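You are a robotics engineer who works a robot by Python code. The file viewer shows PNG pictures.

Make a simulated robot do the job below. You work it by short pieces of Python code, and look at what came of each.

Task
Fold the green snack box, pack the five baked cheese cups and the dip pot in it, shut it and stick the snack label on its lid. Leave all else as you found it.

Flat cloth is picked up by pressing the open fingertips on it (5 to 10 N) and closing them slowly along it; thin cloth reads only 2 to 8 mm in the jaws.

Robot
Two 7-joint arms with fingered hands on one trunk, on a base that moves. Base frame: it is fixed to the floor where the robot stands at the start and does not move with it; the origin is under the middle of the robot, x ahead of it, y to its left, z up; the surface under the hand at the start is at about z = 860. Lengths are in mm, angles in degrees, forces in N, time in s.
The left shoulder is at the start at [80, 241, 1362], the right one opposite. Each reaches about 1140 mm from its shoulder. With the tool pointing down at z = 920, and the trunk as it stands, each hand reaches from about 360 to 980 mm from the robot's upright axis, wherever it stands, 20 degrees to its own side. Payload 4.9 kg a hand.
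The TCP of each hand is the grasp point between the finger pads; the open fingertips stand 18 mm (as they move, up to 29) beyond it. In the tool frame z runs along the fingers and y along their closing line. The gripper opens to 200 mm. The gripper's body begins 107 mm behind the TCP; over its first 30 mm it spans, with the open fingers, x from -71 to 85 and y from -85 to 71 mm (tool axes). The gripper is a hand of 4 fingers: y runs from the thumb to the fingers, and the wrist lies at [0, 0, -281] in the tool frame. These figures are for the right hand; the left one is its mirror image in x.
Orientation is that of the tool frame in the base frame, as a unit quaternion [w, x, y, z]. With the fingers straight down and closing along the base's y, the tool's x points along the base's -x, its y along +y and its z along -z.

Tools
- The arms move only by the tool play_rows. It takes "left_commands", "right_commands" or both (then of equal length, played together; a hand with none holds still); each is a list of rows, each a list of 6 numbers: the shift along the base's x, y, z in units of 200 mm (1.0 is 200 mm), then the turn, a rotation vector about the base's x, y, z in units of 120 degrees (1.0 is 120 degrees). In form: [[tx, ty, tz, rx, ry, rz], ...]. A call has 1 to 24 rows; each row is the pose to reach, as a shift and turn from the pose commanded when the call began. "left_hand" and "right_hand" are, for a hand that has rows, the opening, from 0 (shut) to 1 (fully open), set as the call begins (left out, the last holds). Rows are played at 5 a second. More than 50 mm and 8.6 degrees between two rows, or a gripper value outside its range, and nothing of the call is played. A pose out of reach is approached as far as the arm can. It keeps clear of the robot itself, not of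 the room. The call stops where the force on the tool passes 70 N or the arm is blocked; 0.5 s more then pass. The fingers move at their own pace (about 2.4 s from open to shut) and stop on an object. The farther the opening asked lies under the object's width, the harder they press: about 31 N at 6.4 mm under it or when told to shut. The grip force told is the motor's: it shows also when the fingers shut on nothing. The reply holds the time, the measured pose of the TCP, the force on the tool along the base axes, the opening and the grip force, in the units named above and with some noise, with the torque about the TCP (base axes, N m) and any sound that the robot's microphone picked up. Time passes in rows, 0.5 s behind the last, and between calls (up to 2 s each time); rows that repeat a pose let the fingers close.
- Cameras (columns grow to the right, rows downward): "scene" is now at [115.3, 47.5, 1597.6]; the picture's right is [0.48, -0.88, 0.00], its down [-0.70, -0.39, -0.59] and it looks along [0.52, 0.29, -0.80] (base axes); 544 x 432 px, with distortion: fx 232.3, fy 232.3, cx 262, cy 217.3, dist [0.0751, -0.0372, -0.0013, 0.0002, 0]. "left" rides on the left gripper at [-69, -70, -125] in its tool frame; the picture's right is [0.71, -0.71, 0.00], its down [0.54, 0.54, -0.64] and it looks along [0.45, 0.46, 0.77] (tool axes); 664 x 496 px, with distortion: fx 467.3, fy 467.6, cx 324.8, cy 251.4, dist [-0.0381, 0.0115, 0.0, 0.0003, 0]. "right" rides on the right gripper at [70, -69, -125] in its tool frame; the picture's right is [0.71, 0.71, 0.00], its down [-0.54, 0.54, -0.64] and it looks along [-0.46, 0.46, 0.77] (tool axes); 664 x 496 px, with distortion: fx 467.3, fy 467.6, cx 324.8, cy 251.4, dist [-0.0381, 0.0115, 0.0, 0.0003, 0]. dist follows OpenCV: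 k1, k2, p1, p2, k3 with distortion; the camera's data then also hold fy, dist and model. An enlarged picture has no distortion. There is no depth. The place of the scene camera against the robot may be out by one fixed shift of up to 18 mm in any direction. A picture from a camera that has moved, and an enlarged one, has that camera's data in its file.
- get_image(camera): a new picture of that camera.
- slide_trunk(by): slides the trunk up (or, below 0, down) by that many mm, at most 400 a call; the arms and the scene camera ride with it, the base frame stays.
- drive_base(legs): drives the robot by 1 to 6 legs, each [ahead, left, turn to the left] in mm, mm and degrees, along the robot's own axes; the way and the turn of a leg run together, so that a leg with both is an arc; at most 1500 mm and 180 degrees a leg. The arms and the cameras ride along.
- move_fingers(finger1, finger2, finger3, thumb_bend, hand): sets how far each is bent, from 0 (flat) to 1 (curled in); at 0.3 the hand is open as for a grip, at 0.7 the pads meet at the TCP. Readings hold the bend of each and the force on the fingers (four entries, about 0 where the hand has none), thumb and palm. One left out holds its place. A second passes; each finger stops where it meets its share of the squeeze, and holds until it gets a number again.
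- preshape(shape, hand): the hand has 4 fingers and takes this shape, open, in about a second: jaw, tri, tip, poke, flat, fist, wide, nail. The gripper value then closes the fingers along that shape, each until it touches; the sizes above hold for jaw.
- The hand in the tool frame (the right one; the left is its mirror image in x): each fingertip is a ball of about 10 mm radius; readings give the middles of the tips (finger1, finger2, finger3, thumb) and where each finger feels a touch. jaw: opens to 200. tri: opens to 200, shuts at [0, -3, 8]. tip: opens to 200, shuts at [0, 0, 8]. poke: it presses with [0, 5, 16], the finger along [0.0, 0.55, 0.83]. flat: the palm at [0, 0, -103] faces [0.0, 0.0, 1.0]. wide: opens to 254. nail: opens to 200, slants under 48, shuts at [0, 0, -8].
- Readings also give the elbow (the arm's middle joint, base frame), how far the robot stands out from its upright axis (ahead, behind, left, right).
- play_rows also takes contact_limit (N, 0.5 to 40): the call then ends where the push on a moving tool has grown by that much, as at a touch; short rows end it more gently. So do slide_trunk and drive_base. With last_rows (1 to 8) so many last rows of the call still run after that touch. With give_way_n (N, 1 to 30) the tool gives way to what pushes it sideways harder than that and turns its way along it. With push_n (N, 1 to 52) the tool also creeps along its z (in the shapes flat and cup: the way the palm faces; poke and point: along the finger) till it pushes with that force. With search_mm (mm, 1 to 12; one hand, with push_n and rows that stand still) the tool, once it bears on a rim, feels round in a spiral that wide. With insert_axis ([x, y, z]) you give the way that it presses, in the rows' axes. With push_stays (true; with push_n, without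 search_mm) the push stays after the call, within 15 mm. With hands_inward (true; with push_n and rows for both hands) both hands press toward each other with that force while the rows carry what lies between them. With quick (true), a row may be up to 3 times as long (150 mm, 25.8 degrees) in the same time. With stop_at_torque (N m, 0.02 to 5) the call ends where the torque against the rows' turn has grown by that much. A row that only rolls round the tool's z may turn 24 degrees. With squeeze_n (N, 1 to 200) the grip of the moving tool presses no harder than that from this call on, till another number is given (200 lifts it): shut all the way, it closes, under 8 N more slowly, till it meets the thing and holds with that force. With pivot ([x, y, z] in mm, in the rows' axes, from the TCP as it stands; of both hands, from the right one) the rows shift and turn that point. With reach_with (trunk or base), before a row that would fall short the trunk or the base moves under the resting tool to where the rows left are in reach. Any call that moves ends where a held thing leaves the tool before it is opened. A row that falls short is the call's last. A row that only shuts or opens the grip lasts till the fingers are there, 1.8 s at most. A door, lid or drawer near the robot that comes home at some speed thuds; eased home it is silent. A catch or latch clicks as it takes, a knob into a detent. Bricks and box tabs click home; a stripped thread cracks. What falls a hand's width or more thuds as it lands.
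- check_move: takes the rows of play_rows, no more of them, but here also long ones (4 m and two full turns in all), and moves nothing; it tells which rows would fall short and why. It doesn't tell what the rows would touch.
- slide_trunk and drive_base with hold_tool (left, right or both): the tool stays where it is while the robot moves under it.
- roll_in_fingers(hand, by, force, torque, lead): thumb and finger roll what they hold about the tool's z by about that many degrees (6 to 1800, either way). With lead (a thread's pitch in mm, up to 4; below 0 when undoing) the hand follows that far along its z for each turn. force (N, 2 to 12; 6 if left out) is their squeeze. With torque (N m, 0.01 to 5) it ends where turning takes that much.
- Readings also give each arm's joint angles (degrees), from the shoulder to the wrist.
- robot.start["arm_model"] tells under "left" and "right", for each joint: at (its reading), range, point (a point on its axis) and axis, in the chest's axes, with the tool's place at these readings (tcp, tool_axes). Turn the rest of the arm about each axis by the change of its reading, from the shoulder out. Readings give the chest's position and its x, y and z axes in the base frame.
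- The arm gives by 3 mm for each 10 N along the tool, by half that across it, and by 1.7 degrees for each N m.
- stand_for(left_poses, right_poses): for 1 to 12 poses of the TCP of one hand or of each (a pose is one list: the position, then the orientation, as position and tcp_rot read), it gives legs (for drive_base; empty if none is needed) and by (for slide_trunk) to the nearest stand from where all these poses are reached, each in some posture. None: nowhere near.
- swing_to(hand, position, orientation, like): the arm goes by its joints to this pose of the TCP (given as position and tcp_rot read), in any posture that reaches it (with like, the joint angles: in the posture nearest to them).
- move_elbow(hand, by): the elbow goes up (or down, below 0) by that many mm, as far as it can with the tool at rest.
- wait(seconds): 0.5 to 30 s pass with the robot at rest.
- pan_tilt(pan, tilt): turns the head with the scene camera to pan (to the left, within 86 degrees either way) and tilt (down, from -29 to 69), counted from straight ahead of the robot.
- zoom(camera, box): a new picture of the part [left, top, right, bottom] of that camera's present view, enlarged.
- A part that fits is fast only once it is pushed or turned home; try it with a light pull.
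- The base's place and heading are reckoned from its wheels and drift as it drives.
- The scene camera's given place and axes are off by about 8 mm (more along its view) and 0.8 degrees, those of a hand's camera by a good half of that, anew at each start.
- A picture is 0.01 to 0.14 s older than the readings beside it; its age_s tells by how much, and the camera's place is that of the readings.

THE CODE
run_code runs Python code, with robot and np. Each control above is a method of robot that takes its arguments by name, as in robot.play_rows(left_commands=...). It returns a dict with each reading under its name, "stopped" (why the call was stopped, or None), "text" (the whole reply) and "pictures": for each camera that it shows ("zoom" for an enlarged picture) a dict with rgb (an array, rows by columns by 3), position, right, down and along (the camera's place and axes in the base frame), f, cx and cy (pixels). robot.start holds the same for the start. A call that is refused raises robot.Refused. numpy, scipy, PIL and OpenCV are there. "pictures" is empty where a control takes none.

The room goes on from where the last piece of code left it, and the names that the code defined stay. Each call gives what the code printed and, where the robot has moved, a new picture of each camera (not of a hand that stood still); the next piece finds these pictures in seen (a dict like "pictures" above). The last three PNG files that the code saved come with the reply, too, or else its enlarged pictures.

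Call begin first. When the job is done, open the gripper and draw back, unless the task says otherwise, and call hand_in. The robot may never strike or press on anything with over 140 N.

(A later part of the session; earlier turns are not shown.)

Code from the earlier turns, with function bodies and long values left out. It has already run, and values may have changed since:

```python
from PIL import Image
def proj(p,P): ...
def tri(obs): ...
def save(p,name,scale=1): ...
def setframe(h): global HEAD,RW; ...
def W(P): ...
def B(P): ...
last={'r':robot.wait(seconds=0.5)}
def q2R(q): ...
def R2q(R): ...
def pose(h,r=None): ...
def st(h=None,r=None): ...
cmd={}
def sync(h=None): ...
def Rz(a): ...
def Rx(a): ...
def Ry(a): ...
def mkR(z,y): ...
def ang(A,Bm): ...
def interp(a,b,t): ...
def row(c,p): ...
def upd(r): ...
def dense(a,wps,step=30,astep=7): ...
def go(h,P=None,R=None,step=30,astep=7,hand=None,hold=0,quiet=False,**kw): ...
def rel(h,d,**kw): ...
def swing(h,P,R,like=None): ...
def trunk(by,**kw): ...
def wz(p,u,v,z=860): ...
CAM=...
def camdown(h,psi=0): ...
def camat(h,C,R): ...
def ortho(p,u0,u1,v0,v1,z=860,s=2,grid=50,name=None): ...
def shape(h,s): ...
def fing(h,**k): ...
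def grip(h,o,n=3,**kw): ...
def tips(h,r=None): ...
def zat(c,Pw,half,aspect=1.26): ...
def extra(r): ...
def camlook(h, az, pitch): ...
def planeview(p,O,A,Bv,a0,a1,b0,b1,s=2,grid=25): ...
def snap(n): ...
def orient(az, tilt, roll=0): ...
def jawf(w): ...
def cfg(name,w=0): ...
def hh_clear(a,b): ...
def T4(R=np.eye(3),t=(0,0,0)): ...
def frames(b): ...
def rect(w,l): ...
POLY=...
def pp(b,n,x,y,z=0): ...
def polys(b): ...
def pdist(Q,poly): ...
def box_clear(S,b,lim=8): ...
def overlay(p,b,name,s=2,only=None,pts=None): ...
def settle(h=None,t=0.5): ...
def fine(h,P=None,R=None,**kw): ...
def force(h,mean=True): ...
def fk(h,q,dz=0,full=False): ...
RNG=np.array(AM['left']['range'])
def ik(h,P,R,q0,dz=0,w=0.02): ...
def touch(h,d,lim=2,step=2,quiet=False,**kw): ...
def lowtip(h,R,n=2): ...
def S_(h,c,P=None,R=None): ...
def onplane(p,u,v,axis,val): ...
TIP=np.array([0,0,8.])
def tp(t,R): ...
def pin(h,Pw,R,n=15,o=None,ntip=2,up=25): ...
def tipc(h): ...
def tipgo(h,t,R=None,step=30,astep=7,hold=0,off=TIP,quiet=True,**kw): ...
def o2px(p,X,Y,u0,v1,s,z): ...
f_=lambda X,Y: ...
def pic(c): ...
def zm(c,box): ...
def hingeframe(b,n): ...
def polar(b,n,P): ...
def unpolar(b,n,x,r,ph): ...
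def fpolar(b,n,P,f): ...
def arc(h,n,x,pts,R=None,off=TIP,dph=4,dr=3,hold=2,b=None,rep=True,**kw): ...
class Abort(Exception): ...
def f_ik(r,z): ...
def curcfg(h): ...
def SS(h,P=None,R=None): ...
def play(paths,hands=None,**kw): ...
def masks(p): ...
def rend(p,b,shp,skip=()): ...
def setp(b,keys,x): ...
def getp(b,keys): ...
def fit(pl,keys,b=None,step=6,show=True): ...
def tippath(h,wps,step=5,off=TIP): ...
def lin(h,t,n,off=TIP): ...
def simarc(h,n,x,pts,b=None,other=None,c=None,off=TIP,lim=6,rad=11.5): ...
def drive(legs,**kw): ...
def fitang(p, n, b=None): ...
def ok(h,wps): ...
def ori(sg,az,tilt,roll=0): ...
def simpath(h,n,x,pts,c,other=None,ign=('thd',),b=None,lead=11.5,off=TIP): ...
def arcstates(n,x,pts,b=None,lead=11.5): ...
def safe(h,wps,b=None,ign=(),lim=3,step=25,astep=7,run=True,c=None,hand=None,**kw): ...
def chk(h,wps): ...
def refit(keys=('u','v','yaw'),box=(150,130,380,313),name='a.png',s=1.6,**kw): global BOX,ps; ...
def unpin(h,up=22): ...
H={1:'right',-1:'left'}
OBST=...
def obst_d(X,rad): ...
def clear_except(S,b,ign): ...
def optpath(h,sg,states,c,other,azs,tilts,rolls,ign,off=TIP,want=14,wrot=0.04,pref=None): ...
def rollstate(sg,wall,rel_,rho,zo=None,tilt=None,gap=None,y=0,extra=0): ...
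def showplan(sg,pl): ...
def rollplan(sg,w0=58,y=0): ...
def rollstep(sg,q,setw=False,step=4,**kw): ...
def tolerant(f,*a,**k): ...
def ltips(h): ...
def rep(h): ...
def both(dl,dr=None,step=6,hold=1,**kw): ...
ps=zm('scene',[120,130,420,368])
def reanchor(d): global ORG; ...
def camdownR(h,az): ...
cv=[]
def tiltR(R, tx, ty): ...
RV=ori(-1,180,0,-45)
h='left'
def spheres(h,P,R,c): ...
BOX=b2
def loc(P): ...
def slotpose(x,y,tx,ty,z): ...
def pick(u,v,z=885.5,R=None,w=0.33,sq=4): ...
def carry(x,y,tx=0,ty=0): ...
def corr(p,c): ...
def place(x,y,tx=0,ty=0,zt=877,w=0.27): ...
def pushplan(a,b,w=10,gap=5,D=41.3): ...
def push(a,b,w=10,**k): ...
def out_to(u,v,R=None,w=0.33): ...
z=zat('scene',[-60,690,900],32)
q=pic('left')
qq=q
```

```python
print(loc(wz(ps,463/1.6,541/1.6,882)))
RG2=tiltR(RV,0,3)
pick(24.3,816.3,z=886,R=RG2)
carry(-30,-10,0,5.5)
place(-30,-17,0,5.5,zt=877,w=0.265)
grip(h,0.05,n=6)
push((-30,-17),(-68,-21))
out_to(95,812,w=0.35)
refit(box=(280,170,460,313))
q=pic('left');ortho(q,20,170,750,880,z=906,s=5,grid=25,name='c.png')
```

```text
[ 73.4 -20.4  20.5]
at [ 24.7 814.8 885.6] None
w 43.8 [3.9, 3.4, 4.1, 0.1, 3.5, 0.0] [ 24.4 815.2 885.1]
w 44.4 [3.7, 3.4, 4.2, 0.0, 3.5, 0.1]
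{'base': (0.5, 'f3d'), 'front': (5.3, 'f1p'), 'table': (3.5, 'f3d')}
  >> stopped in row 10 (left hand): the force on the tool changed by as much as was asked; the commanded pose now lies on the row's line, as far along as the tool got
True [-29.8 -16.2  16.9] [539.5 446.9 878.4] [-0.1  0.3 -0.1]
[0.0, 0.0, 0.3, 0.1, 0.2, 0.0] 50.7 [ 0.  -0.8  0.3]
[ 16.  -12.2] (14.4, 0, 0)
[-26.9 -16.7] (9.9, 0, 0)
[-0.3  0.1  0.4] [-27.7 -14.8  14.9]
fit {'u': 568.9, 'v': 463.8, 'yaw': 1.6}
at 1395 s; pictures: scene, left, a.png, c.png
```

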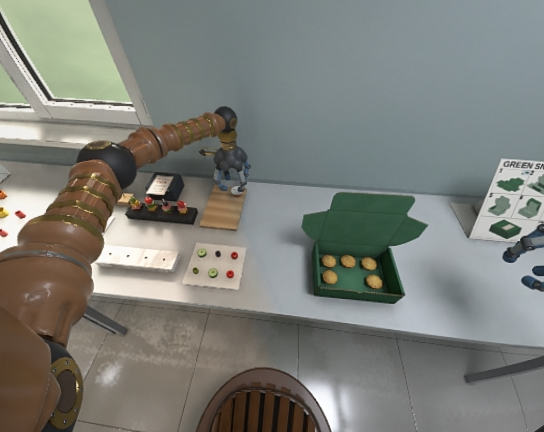

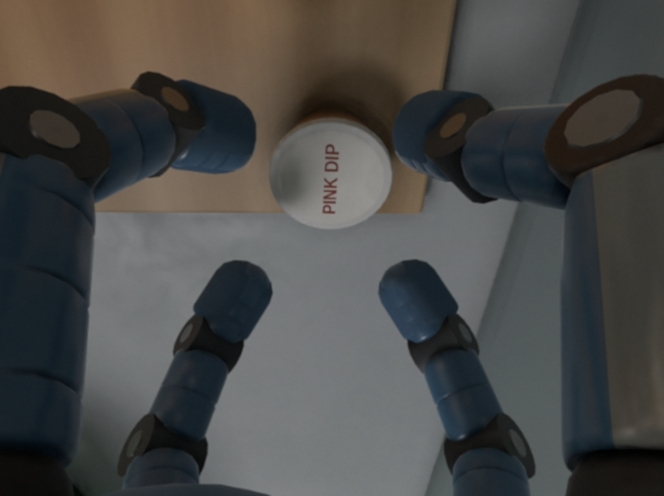

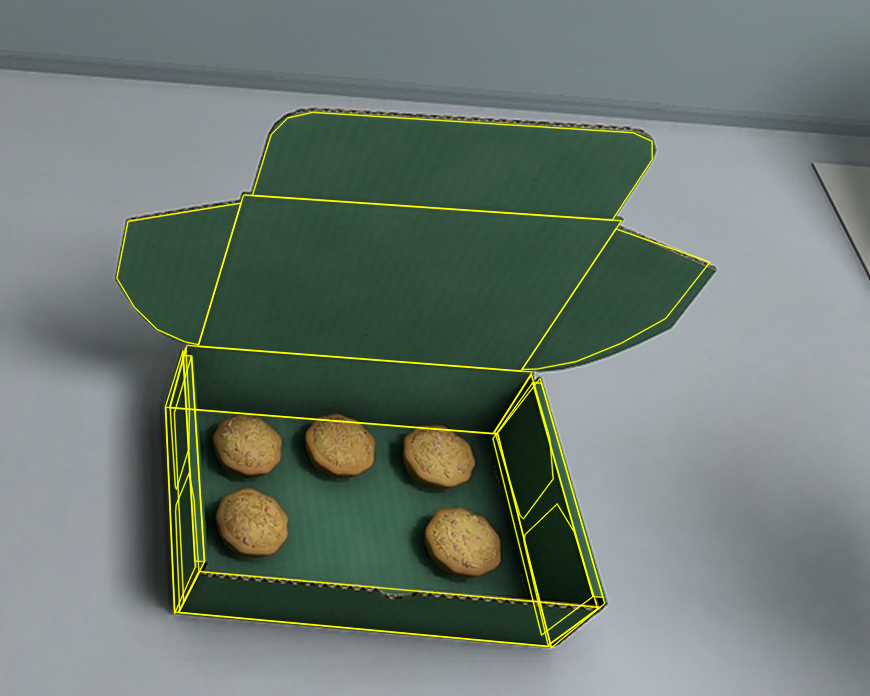

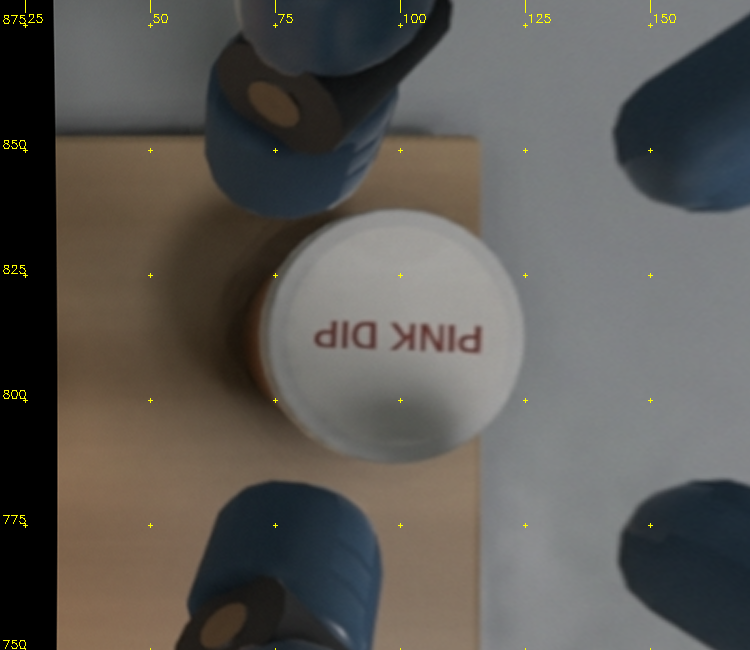

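```python
for z in (894,898,902,906):
    o=[]
    for im in (qq,q,cv[0],cv[1]):
        I=ortho(im,50,160,760,870,z=z,s=3,grid=25);o.append(I)
    if z==894: rows=[]
    rows.append(np.hstack(o))
Image.fromarray(np.vstack(rows)).save('a.png')
```

```text
at 1395 s; pictures: a.png
```

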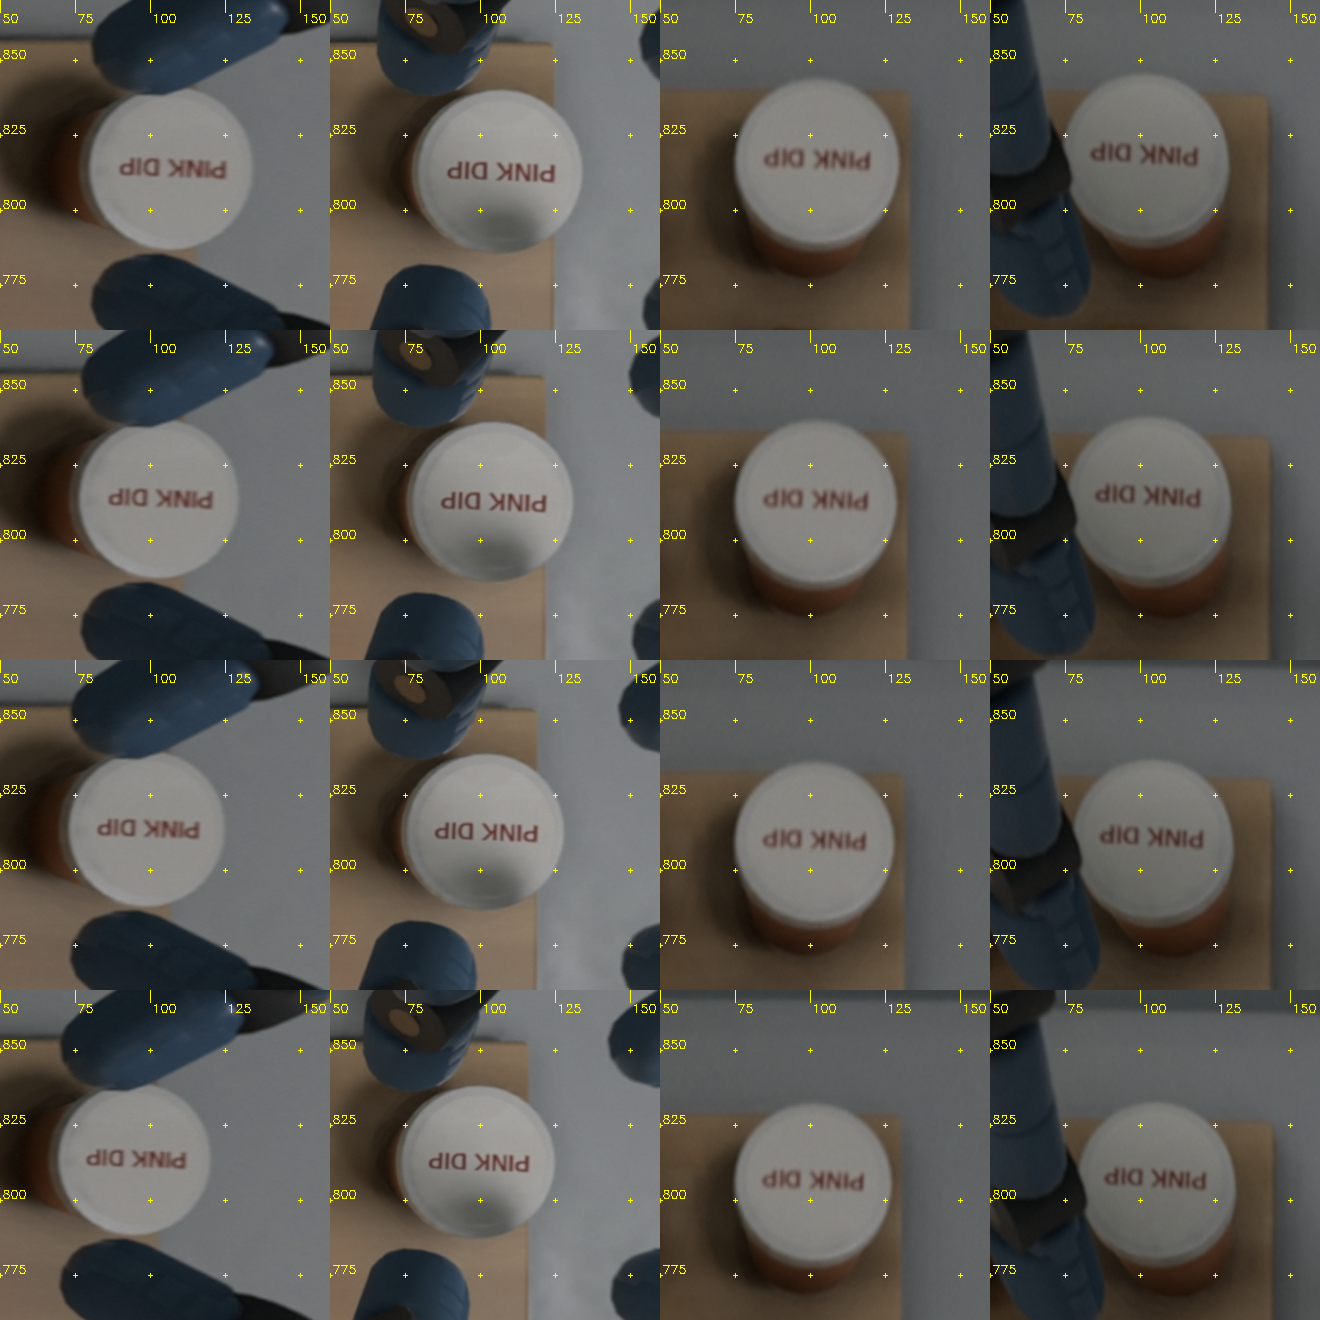

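```python
go(h,np.array([103,813.5,935.])-RG2@TIP,RG2,quiet=True)
pick(103,813.8,z=886.5,R=RG2,w=0.34,sq=5)
save(pic('left'),'b.png')
carry(3,-9,0,5)
```

```text
at [103.  813.1 886.1] None
w 47.4 [3.7, 3.0, 4.2, 0.0, 3.8, 0.0] [103.  812.5 885.9]
w 47.4 [3.7, 3.2, 4.3, 0.0, 3.8, 0.1]
at 1416 s; pictures: scene, left, b.png
```

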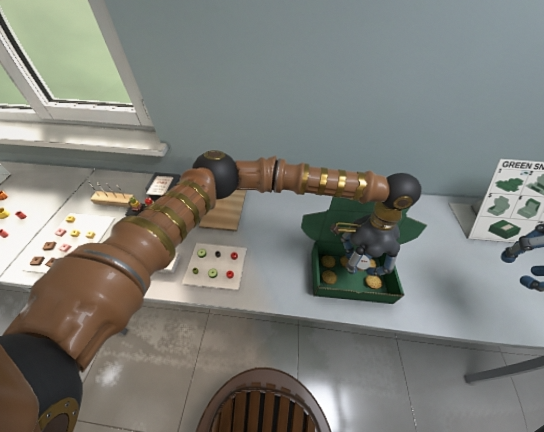

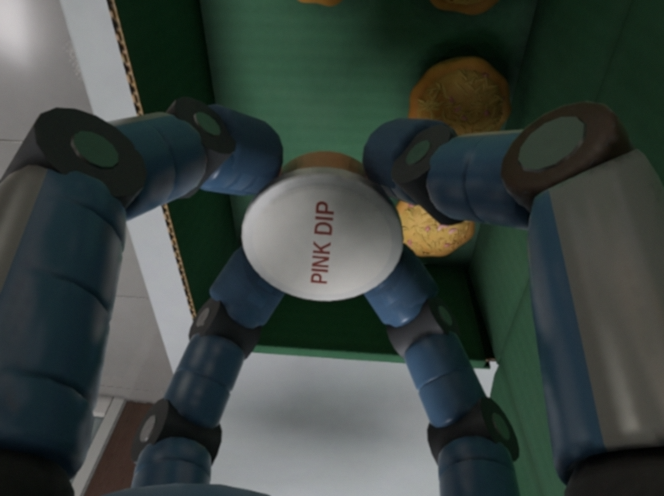

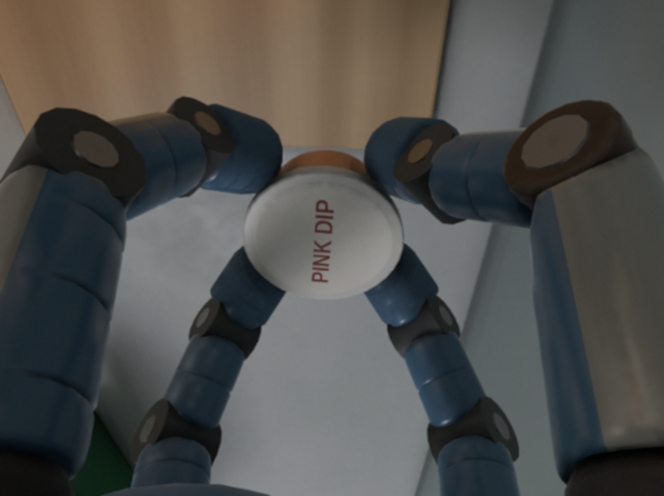

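```python
place(2,-15,0,5,zt=877,w=0.30)
safe(h,[(cmd[h][0]*[1,1,0]+[0,0,1000],None)],step=20,lim=0)
safe(h,[([470,465,1020],RV),([280,480,1050],None)],step=35)
refit(box=(280,170,460,313))
```

```text
{'base': (0.5, 'f3d'), 'front': (4.7, 'f1p'), 'table': (3.5, 'f3d')}
  >> stopped in row 12 (left hand): the force on the tool changed by as much as was asked; the commanded pose now lies on the row's line, as far along as the tool got
True [  1.1 -13.9  13.9] [570.4 449.9 875.4] [ 0.1 -0.4 -0.2]
[0.1, 0.0, 0.6, 0.1, 1.9, 0.0] 59.5 [-0.3 -0.9  2.6]
fit {'u': 569.2, 'v': 463.4, 'yaw': 1.3}
at 1430 s; pictures: scene, left, a.png
```

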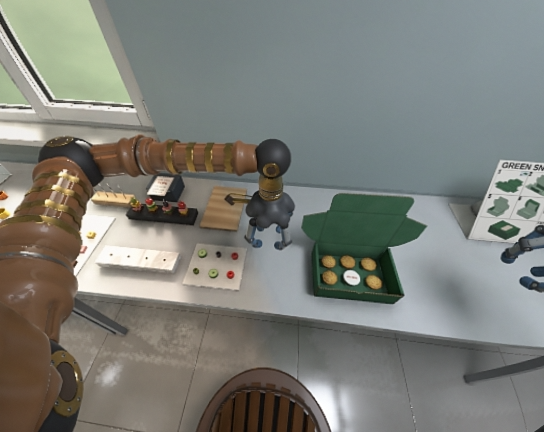

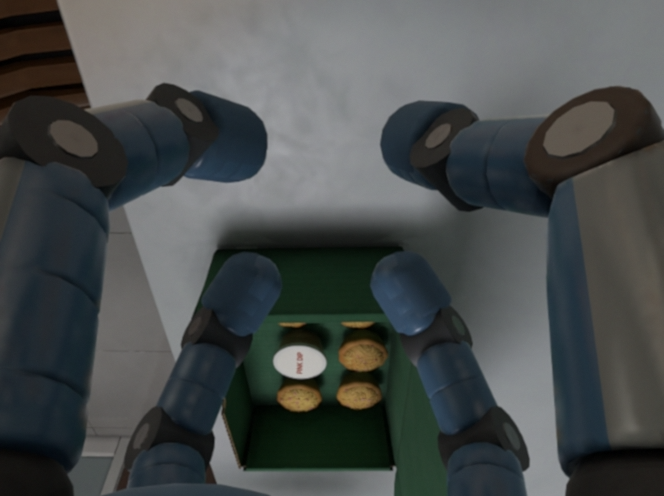

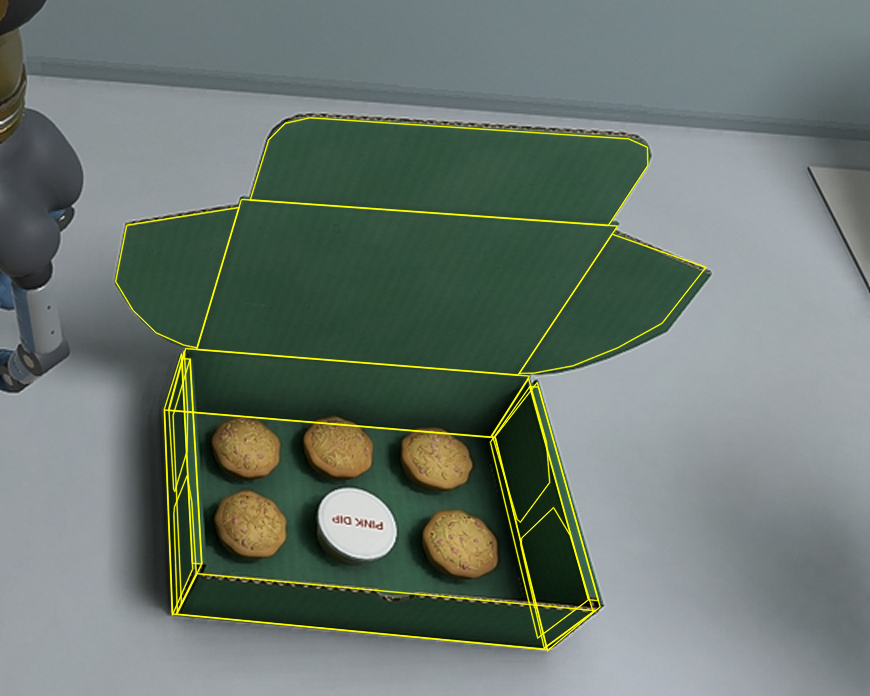

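```python
print({k:np.round(POLY[k],1).tolist() for k in ('dr','dl','tuck','lid')},RNG.tolist())
r=last['r'];print(r['robot x, y, heading'],W(list(r['robot x, y, heading'][:2])+[0]), np.degrees(np.arctan2(RW[1,1],RW[0,1])))
OBST['board']=([-20,610,860],[137,862,874])
drive([[-210,0,0],[0,-243,0]])
r=upd(robot.pan_tilt(pan=0,tilt=42))
p=pic('scene');overlay(p,BOX,'a.png',s=2)
ortho(p,60,760,300,620,z=868,s=1.6,grid=50,name='b.png');st()
```

```text
{'dr': [[-2, 0], [-4, 10], [-16, 32], [-40, 52], [-70, 68], [-128, 68], [-152, 0]], 'dl': [[2, 0], [4, 10], [16, 32], [40, 52], [70, 68], [128, 68], [152, 0]], 'tuck': [[-109.5, 0.0], [109.5, 0.0], [109.5, 52.0], [103.0, 66.0], [90.0, 71.5], [-90.0, 71.5], [-103.0, 66.0], [-109.5, 52.0]], 'lid': [[-115.0, 0.0], [115.0, 0.0], [115.0, 159.5], [-115.0, 159.5]]} [[-107.0, 107.0], [-66.0, 124.0], [-147.0, 147.0], [2.0, 147.0], [-164.0, 164.0], [-115.0, 115.0], [-172.0, 172.0]]
[189.9, -283.7, 42.1] [326.6 -61.9   0. ] 43.9
base [ 563.5 -279.6    0. ] 41.6
left P [ 523.1  255.3 1053.2] z [-0.0, -0.01, -1.0] y [0.71, -0.71, 0.0] F [ 0.1 -0.1 -0.5] w 58.6 g 0.1 J [36.6, 82.1, -92.7, 121.8, 82.1, -92.0, -47.4] elb [ 110.9  197.5 1327.8]
right P [1147.3  186.2 1120.9] z [-0.29, 0.18, -0.94] y [-0.93, 0.16, 0.32] F [-0.1  0.1  0.5] w 60.3 g 0.0 J [100.7, 80.6, -83.4, 112.7, 99.1, -86.6, -70.0] elb [1246.7 -280.1 1321.3]
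at 1436 s; pictures: scene, right, left, a.png, b.png
```

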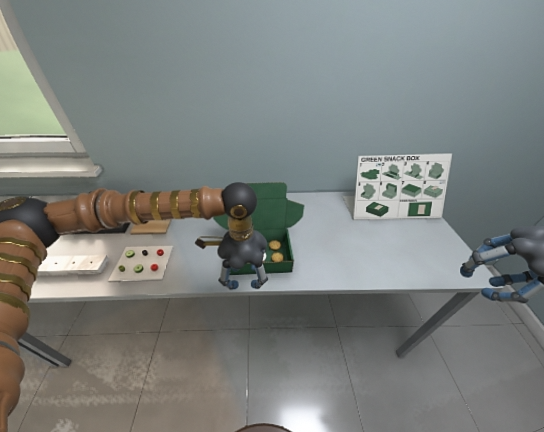

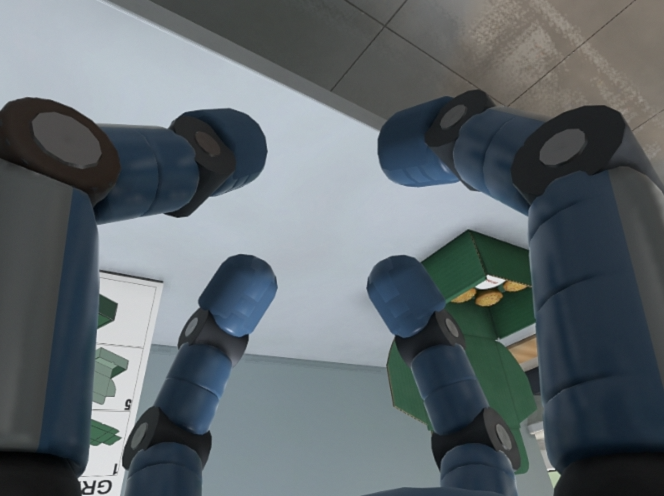

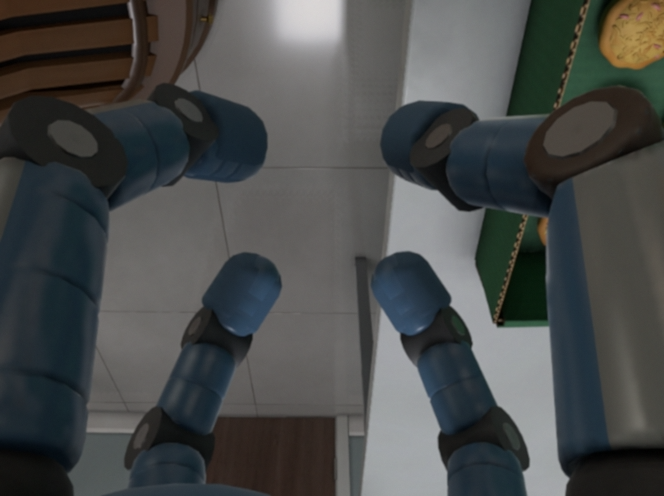

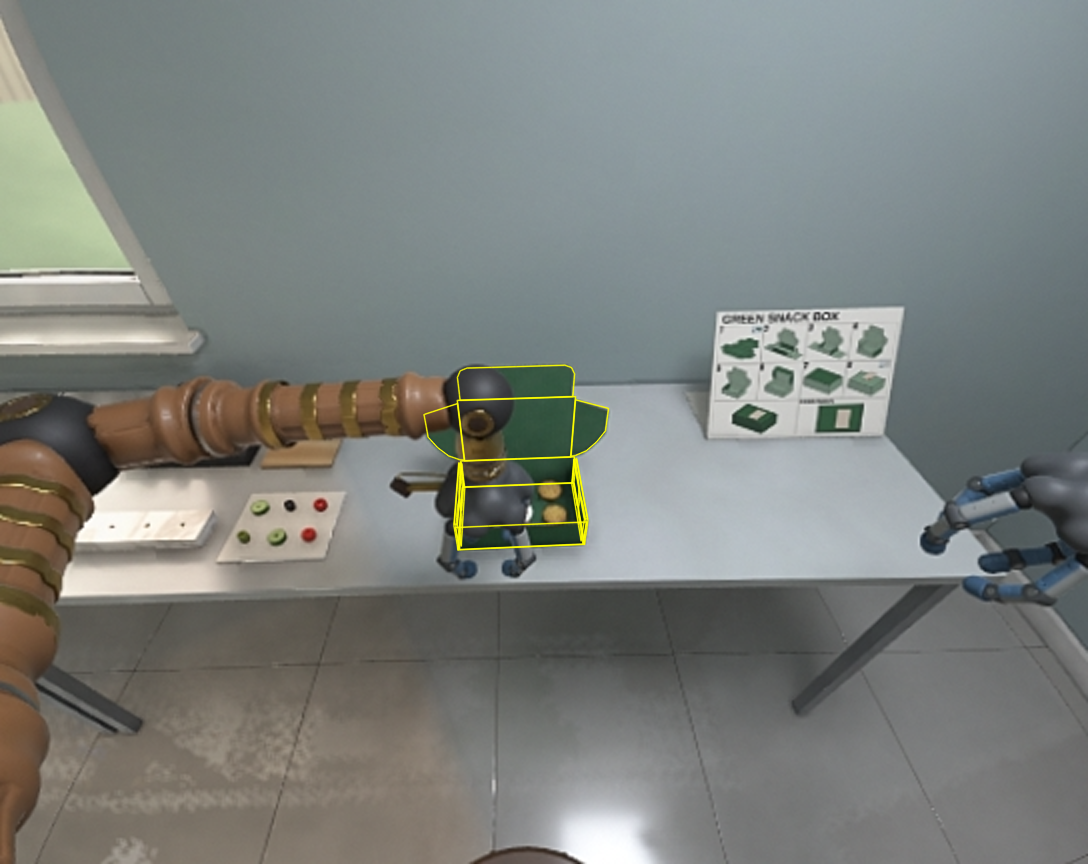

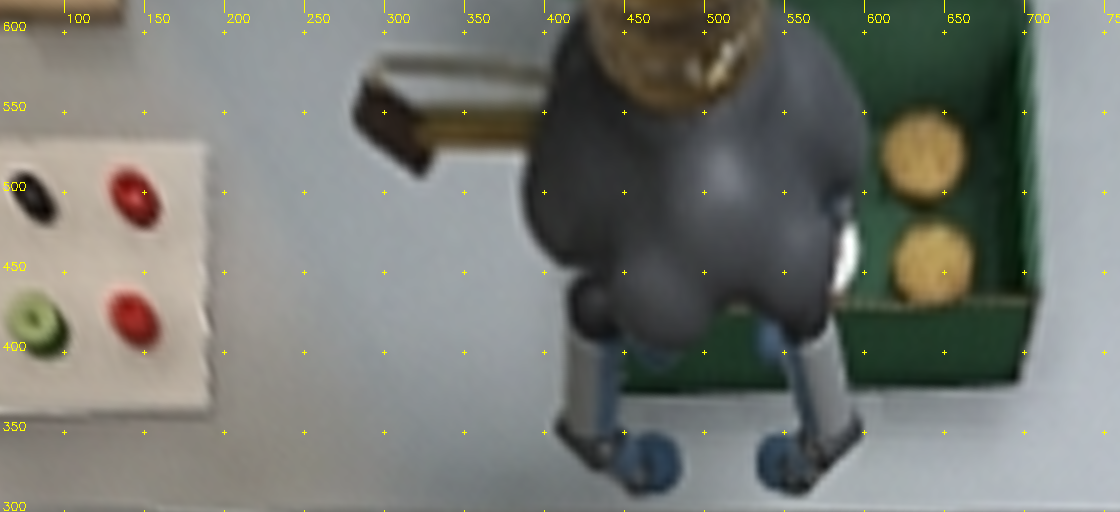

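```python
def dustpt(b,sg,th,r=52,s=100,off=0):
    k='dr' if sg>0 else 'dl';return pp(dict(b,**{k:th}),k,-sg*s,r,off)
def dustpose(sg,th,psi,roll,tilt=85,r=52,s=100,b=None,off=0):
    R=ori(sg,180-psi,tilt,roll);return dustpt(b or BOX,sg,th,r,s,off)-R@TIP,R
for sg in (1,-1):
    hh=H[sg]
    for roll in (-135,-45,45,135):
        q0=last['r'][hh+'_joint angles'];o=[]
        for th,psi in [(0,10),(40,50),(80,88),(120,90)]:
            P,R=dustpose(sg,th,psi,roll);q0,e=ik(hh,P,R,q0);o.append((np.round(q0).astype(int).tolist(),round(e)))
        print(hh,roll,(R@CAM[hh][0]).round(),o)
```

```text
right -135 [ 101. -122.   10.] [([48, 44, -61, 91, 90, -60, -172], 170), ([65, 55, -102, 100, 90, -3, -172], 12), ([87, -24, -84, 111, 13, -28, -172], 0), ([87, -30, -85, 109, 7, -24, -172], 0)]
right -45 [   2. -133.  -87.] [([33, 54, -58, 44, 130, -80, -142], 0), ([49, 17, -51, 98, 77, -46, -102], 0), ([34, 2, -51, 111, -22, -30, -24], 0), ([28, 5, -52, 109, -36, -35, -8], 0)]
right 45 [ -95. -127.   12.] [([34, 57, -67, 44, 138, -77, -54], 0), ([56, 21, -61, 98, 79, -41, -11], 0), ([40, 3, -57, 111, -22, -30, 67], 0), ([33, 6, -57, 109, -36, -35, 83], 0)]
right 135 [   3. -116.  109.] [([36, 61, -78, 44, 149, -75, 33], 0), ([64, 56, -103, 98, 151, -5, 38], 0), ([59, 34, -101, 111, 142, 49, 24], 0), ([51, 32, -96, 109, 139, 53, 25], 0)]
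left -135 [ -95. -127.   12.] [([45, 79, -123, 58, 21, 65, -80], 0), ([74, 55, -106, 104, 9, 0, -92], 0), ([81, 11, -102, 115, -37, -38, -90], 0), ([88, -4, -104, 112, -39, -33, -103], 0)]
left -45 [   2. -133.  -87.] [([43, 45, -51, 58, 118, -78, -134], 0), ([52, 10, -43, 104, 70, -49, -102], 0), ([90, -38, -73, 115, 25, -30, -105], 0), ([90, -42, -75, 112, 22, -24, -106], 0)]
left 45 [ 101. -122.   10.] [([45, 48, -59, 58, 125, -75, -46], 0), ([58, 11, -51, 104, 71, -47, -11], 0), ([89, -37, -73, 115, 24, -29, -14], 0), ([89, -42, -75, 112, 21, -24, -16], 0)]
left 135 [   3. -116.  109.] [([48, 74, -112, 58, 7, 63, -163], 0), ([74, 55, -106, 104, -2, 0, -171], 0), ([76, 18, -102, 115, -39, -42, -172], 0), ([63, 16, -92, 112, -45, -47, -169], 0)]
at 1436 s; pictures: none, as the robot has not moved
```

```python
def dustpose(sg,th,lag=0,pitch=35,r=50,s=106,b=None,off=0,roll=135):
    b=b or BOX;k='dr' if sg>0 else 'dl';F=frames(dict(b,**{k:th}))[k]
    er=F[:3,1];es=-sg*F[:3,0];en=F[:3,2]
    p=np.radians(pitch);back=er*np.cos(p)+es*np.sin(p);up=-er*np.sin(p)+es*np.cos(p)
    l=np.radians(lag);back=back*np.cos(l)-en*np.sin(l)
    R=mkR(-back,up)@Rz(roll*sg)
    return dustpt(b,sg,th,r,s,off)-R@TIP,R
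Q0={}
for sg in (1,-1):
    hh=H[sg];q0=np.array([45,70,-90,60,110,-70,30.])
    for th,lag in [(0,-12),(30,-12),(60,-12),(80,-10),(100,8),(124,30)]:
        P,R=dustpose(sg,th,lag);q0,e=ik(hh,P,R,q0)
        if th==0: Q0[hh]=q0
        b=dict(BOX,dl=th,dr=th);S=spheres(hh,P,R,cfg('jaw',13));P2,R2=dustpose(-sg,th,lag)
        print(hh,th,np.round(q0).astype(int).tolist(),round(e),(R@CAM[hh][0]).round(),box_clear(S,b,15),hh_clear(S,spheres(H[-sg],P2,R2,cfg('jaw',13))))
```

```text
right 0 [41, 70, -84, 65, 121, -63, 58] 0 [ 44. -16. 152.] {'dr': (-3.6, 'f1m')} (np.float64(290.6), 'thd', 'thd')
right 30 [55, 59, -83, 98, 73, -48, 113] 0 [ 26. -35. 153.] {'dr': (-3.6, 'f1m')} (np.float64(264.7), 'thp', 'thp')
right 60 [49, 42, -77, 114, 23, -68, 154] 0 [  1. -43. 153.] {'dr': (-3.6, 'f1m')} (np.float64(180.1), 'thp', 'thp')
right 80 [38, 38, -72, 114, 3, -83, 172] 0 [-12. -40. 153.] {'dr': (-2.9, 'f1m')} (np.float64(100.2), 'palm', 'palm')
right 100 [28, 28, -56, 114, -2, -83, 172] 0 [ 11. -39. 154.] {'dr': (-2.2, 'thm')} (np.float64(72.8), 'palm', 'palm')
right 124 [1, 18, -24, 113, -10, -75, 172] 0 [ 36. -53. 145.] {'dr': (-9.2, 'thm')} (np.float64(39.1), 'palm', 'palm')
left 0 [53, 69, -86, 75, 118, -58, 63] 0 [-43. -20. 152.] {'dl': (-3.6, 'f1m')} (np.float64(290.6), 'thd', 'thd')
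left 30 [63, 54, -83, 104, 66, -51, 118] 0 [-24. -38. 153.] {'dl': (-3.6, 'f1m')} (np.float64(264.7), 'thp', 'thp')
left 60 [57, 38, -78, 118, 19, -72, 156] 0 [  2. -43. 153.] {'dl': (-3.6, 'f1m')} (np.float64(180.1), 'thp', 'thp')
left 80 [43, 34, -72, 118, -2, -87, 172] 0 [ 15. -39. 153.] {'dl': (-2.9, 'f1m')} (np.float64(100.2), 'palm', 'palm')
left 100 [31, 24, -55, 117, -6, -86, 172] 0 [ -8. -40. 154.] {'dl': (-2.2, 'thm')} (np.float64(72.8), 'palm', 'palm')
left 124 [-4, 14, -14, 116, -15, -76, 172] 0 [-32. -55. 146.] {'dl': (-9.2, 'thm')} (np.float64(39.1), 'palm', 'palm')
at 1436 s; pictures: none, as the robot has not moved
```

```python
def dp(sg,th,lag=0,**k): return dustpose(sg,th,lag,roll=-45,**{**dict(r=52,s=104),**k})
for sg in (1,-1):
    hh=H[sg];q0=np.array([45,70,-90,60,110,-70,-120.])
    for th,lag in [(0,-6),(30,-10),(60,-10),(80,-5),(100,8),(124,26)]:
        P,R=dp(sg,th,lag);q0,e=ik(hh,P,R,q0)
        b=dict(BOX,dl=th,dr=th);S=spheres(hh,P,R,cfg('jaw',13));P2,R2=dp(-sg,th,lag)
        print(hh,th,np.round(q0).astype(int).tolist(),round(e),(R@CAM[hh][0]).round(),box_clear(S,b,25),hh_clear(S,spheres(H[-sg],P2,R2,cfg('jaw',13))))
for sg in (-1,1):
    hh=H[sg];P,R=dp(sg,0,-6);P=P-R[:,2]*70
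    mid=P+np.array([sg*40,-170,30])
    safe(hh,[(mid,None),(mid,R),(P,R)],hand=0.3,step=35,lim=10);fine(hh)
```

```text
right 0 [36, 70, -79, 56, 121, -73, -126] 0 [158. -11.  -9.] {'dr': (-1.7, 'f3m')} (np.float64(296.6), 'f2d', 'f2d')
right 30 [54, 56, -79, 96, 75, -52, -72] 0 [127. -95.  -5.] {'dr': (-3.2, 'f3m')} (np.float64(272.1), 'f2d', 'f2d')
right 60 [49, 40, -74, 113, 25, -68, -30] 0 [  63. -146.   -2.] {'dr': (-3.2, 'f3m')} (np.float64(186.3), 'f2p', 'f2p')
right 80 [40, 36, -71, 115, 8, -79, -12] 0 [  20. -158.   -1.] {'dr': (-1.3, 'f3m')} (np.float64(124.6), 'palm', 'palm')
right 100 [34, 35, -68, 114, 2, -83, 0] 0 [  -7. -159.   -1.] {'dr': (-2.5, 'f2m')} (np.float64(72.1), 'palm', 'palm')
right 124 [29, 32, -65, 112, -7, -81, 14] 0 [ -35. -155.   -8.] {'lid': (22.7, 'f2d'), 'dr': (-9.0, 'f2m')} (np.float64(19.0), 'palm', 'palm')
left 0 [48, 68, -81, 68, 118, -68, -120] 0 [-158.  -17.   -9.] {'dl': (-1.7, 'f3m')} (np.float64(296.6), 'f2d', 'f2d')
left 30 [63, 52, -79, 103, 68, -55, -66] 0 [-123. -100.   -5.] {'dl': (-3.2, 'f3m')} (np.float64(272.1), 'f2d', 'f2d')
left 60 [57, 35, -75, 118, 21, -72, -29] 0 [ -57. -148.   -2.] {'dl': (-3.2, 'f3m')} (np.float64(186.3), 'f2p', 'f2p')
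left 80 [47, 33, -72, 119, 4, -83, -11] 0 [ -14. -158.   -1.] {'dl': (-1.3, 'f3m')} (np.float64(124.6), 'palm', 'palm')
left 100 [40, 31, -69, 117, -2, -86, 1] 0 [  13. -158.   -1.] {'dl': (-2.5, 'f2m')} (np.float64(72.1), 'palm', 'palm')
left 124 [35, 29, -66, 115, -10, -85, 15] 0 [  41. -154.   -8.] {'lid': (22.7, 'f2d'), 'dl': (-9.0, 'f2m')} (np.float64(19.0), 'palm', 'palm')
left P [ 335.2  546.7 1089.1] z [0.81, 0.09, -0.58] y [0.48, -0.67, 0.57] F [-0.4  0.1  0.5] w 58.6 g 0.0 J [51.2, 65.4, -70.5, 69.2, 111.5, -78.0, -117.3] elb [  38.7  108.8 1215.8]
right P [ 799.7  556.3 1089.2] z [-0.82, 0.05, -0.58] y [-0.45, -0.68, 0.57] F [0.1 0.1 0.4] w 60.4 g 0.0 J [40.2, 69.1, -70.3, 57.7, 115.4, -80.9, -124.1] elb [1064.8  119.1 1244.7]
at 1452 s; pictures: scene, right, left
```

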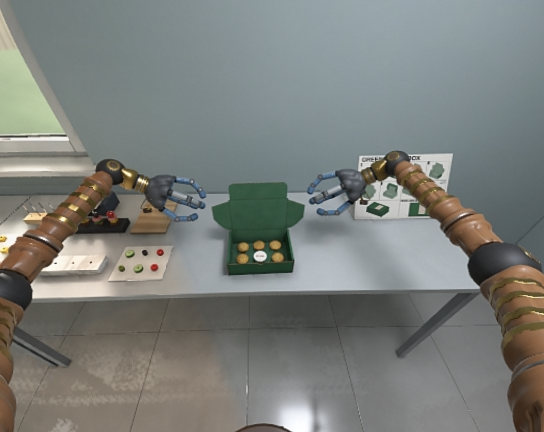

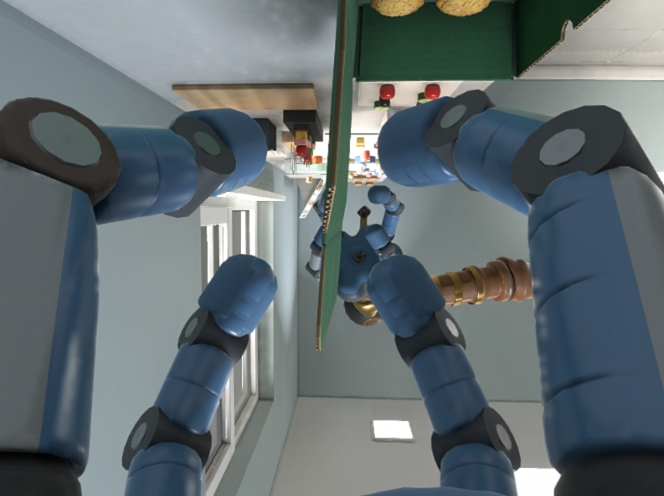

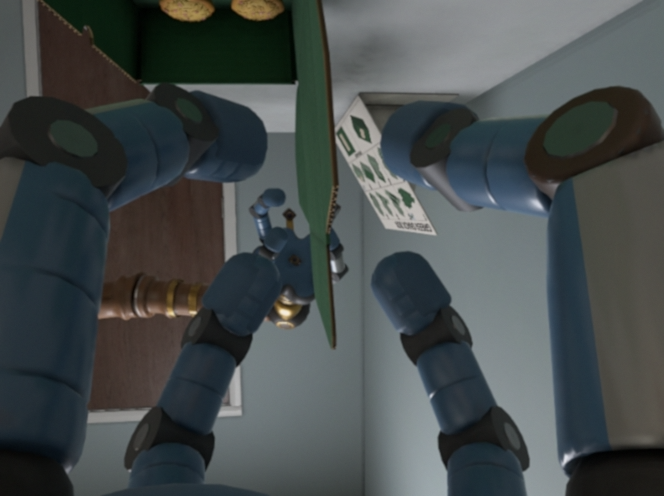

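```python
refit(box=(200,170,322,285),name='c.png')
pl,pr=pic('left'),pic('right')
overlay(pl,BOX,'a.png',s=1.5);overlay(pr,BOX,'b.png',s=1.5);pass
```

```text
fit {'u': 568.9, 'v': 459.7, 'yaw': 1.2}
at 1452 s; pictures: c.png, a.png, b.png
```

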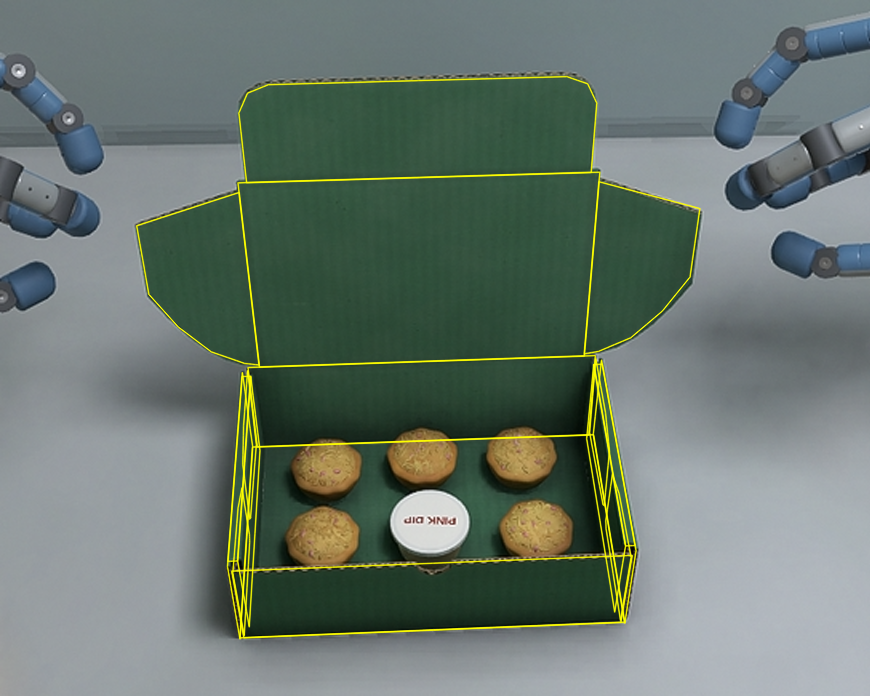

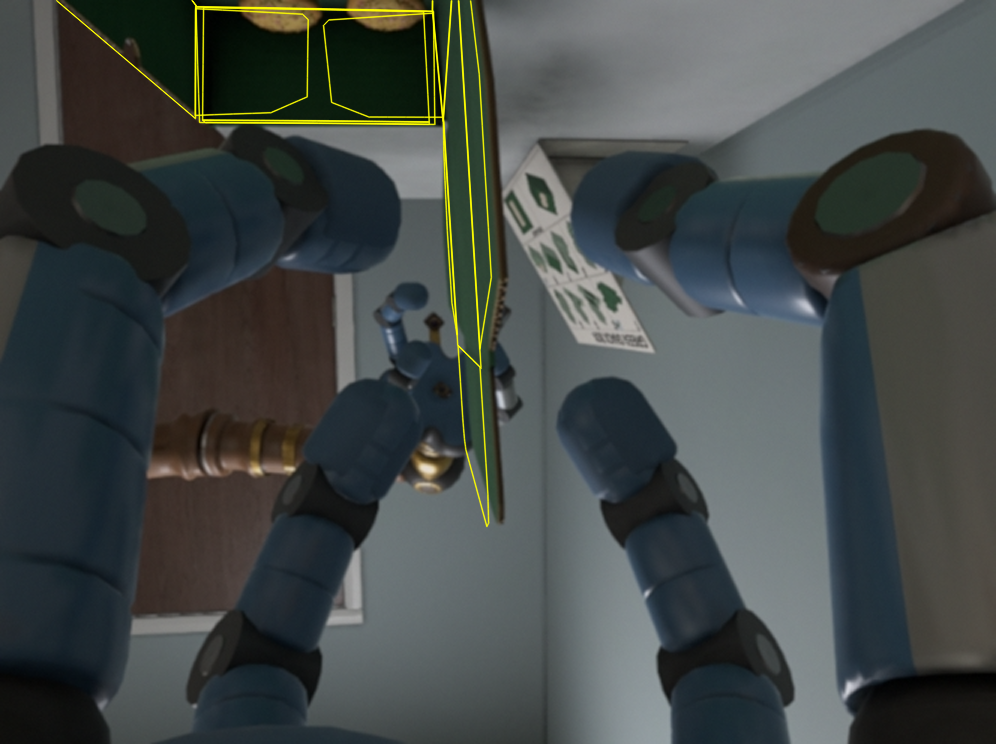

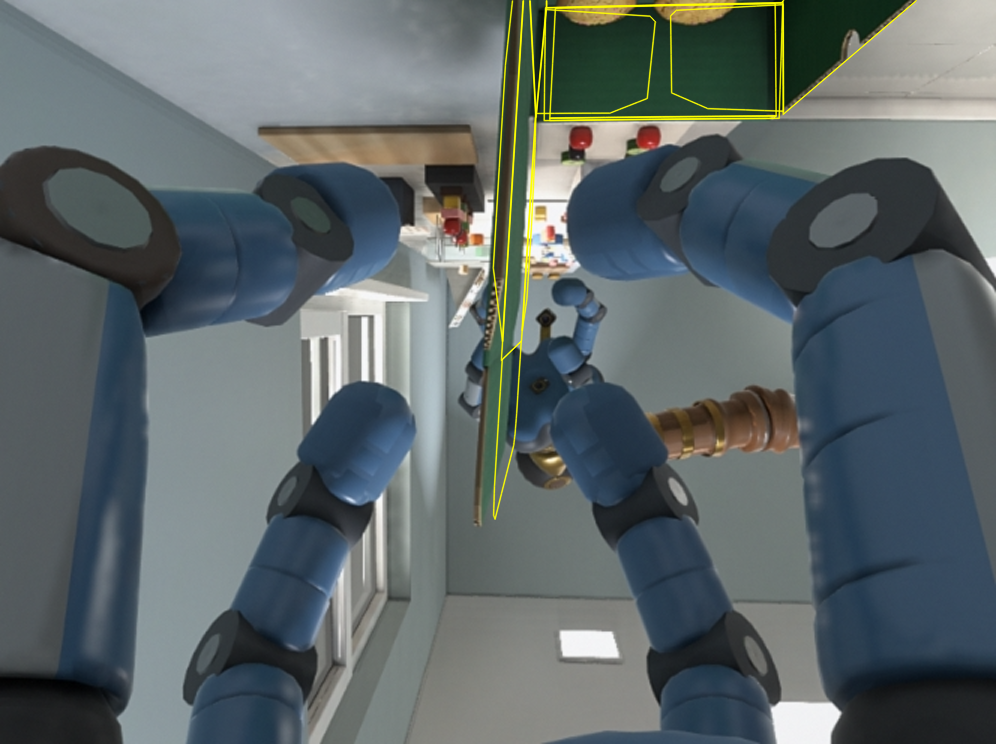

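```python
BOX['lid']=0.4
pa={}
for sg in (1,-1):
    hh=H[sg];P,R=dp(sg,1.5,-5);pa[hh]=dense(cmd[hh],[(P,R)],10,3)
n=max(len(v) for v in pa.values())
for k in pa: pa[k]+= [pa[k][-1]]*(n+1-len(pa[k]))
play(pa,{'left':0.25,'right':0.25});fine('left',quiet=True);fine('right',quiet=True)
print(last['r']['left_finger forces'],last['r']['right_finger forces'])
play({k:[cmd[k]]*10 for k in pa},{'left':0,'right':0},squeeze_n=15);settle();st()
print(last['r']['left_finger forces'],last['r']['right_finger forces'])
refit(box=(200,170,322,285),name='c.png')
```

```text
[0.1, 0.0, 0.1, 0.0, 0.0, 0.1] [0.0, 0.1, 0.0, 0.1, 0.1, 0.0]
left P [ 396.3  549.4 1047.3] z [0.81, 0.08, -0.58] y [0.49, -0.63, 0.6] F [2.7 0.3 0.6] w 10.6 g 15.5 J [47.5, 62.5, -72.2, 69.5, 108.9, -73.6, -114.1] elb [  68.9  119.9 1197.4]
right P [ 740.7  558.1 1046.5] z [-0.82, 0.04, -0.58] y [-0.46, -0.66, 0.6] F [-2.7 -0.3  0.2] w 5.7 g 15.3 J [36.7, 66.0, -71.7, 58.0, 113.4, -76.6, -121.5] elb [1038.5  130.6 1224.3]
[15.1, 14.3, 10.8, 0.1, 10.2, 0.0] [14.4, 13.3, 13.4, 0.1, 18.3, 0.0]
fit {'u': 568.5, 'v': 458.9, 'yaw': 1.6}
at 1461 s; pictures: scene, right, left, c.png
```

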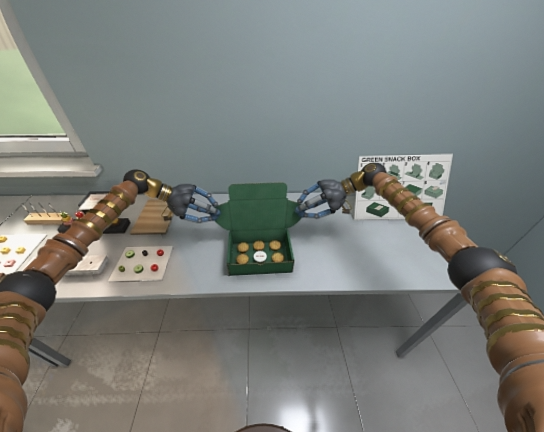

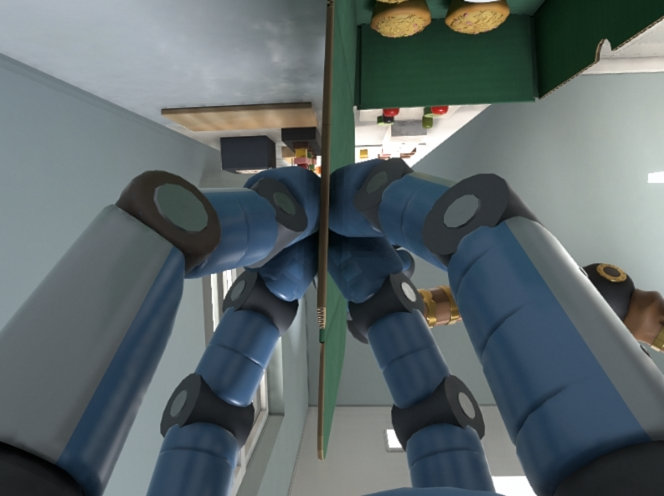

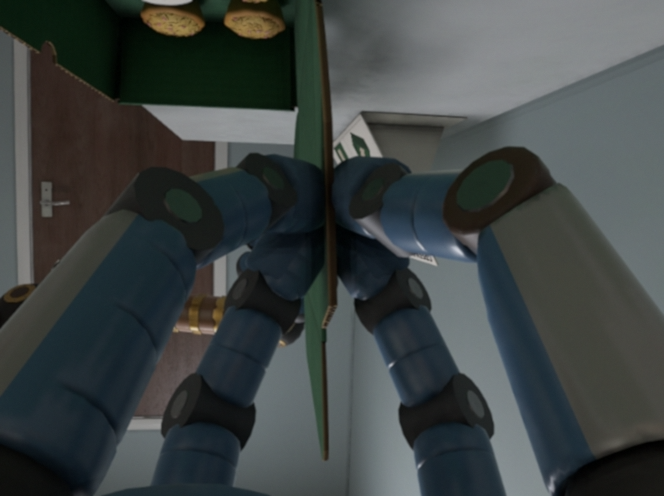

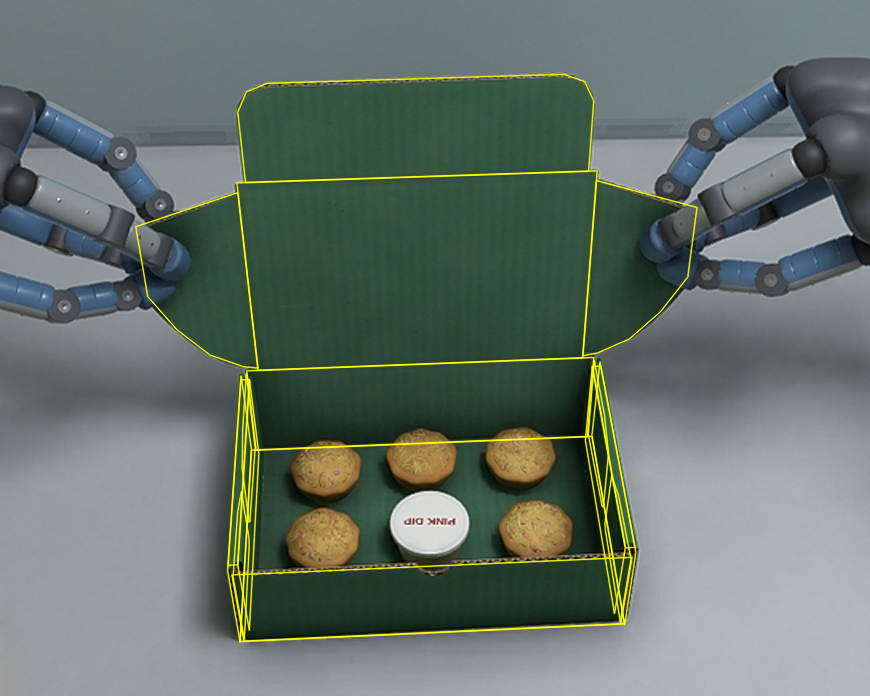

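```python
BOX['c']=np.array([568.9,459.7]);BOX['yaw']=1.2;BD=dict(BOX)
LAG=lambda th: float(np.interp(th,[0,15,60,80,100,124],[-5,-11,-10,-5,8,26]))
def dustarc(t0,t1,n,dr=-1.0,**kw):
    pa={H[sg]:[dp(sg,t,LAG(t),b=BD,r=52+dr*min(1,t/10)) for t in np.linspace(t0,t1,n+1)[1:]] for sg in (1,-1)}
    for k in pa: pa[k].append(pa[k][-1])
    r=play(pa,**kw);settle();st()
    print(last['r']['left_finger forces'],last['r']['right_finger forces'])
def dustlook(th):
    global ps,bf
    ps=zm('scene',(200,170,322,285));bf=fit(ps,['u','v','yaw'],dict(BOX,dl=th,dr=th));overlay(ps,bf,'a.png',s=1.6)
dustarc(1.5,40,12);dustlook(40)
```

```text
left P [ 410.3  515.1 1049.2] z [0.49, 0.61, -0.62] y [0.84, -0.15, 0.53] F [ 1.4 -0.5 -0.1] w 10.2 g 15.3 J [64.1, 55.5, -85.9, 110.6, 53.0, -52.7, -42.3] elb [  21.5   15.1 1141.3]
right P [ 727.   520.4 1049.5] z [-0.52, 0.6, -0.61] y [-0.83, -0.19, 0.53] F [-0.8 -0.2 -1.8] w 5.5 g 14.9 J [56.8, 61.2, -87.6, 104.8, 60.6, -46.5, -46.5] elb [1124.5   19.1 1175.1]
[18.4, 0.0, 11.7, 0.0, 11.5, 0.0] [14.6, 17.1, 12.4, 0.1, 22.3, 0.0]
fit {'u': 567.8, 'v': 458.2, 'yaw': 1.1}
at 1464 s; pictures: scene, right, left, a.png
```

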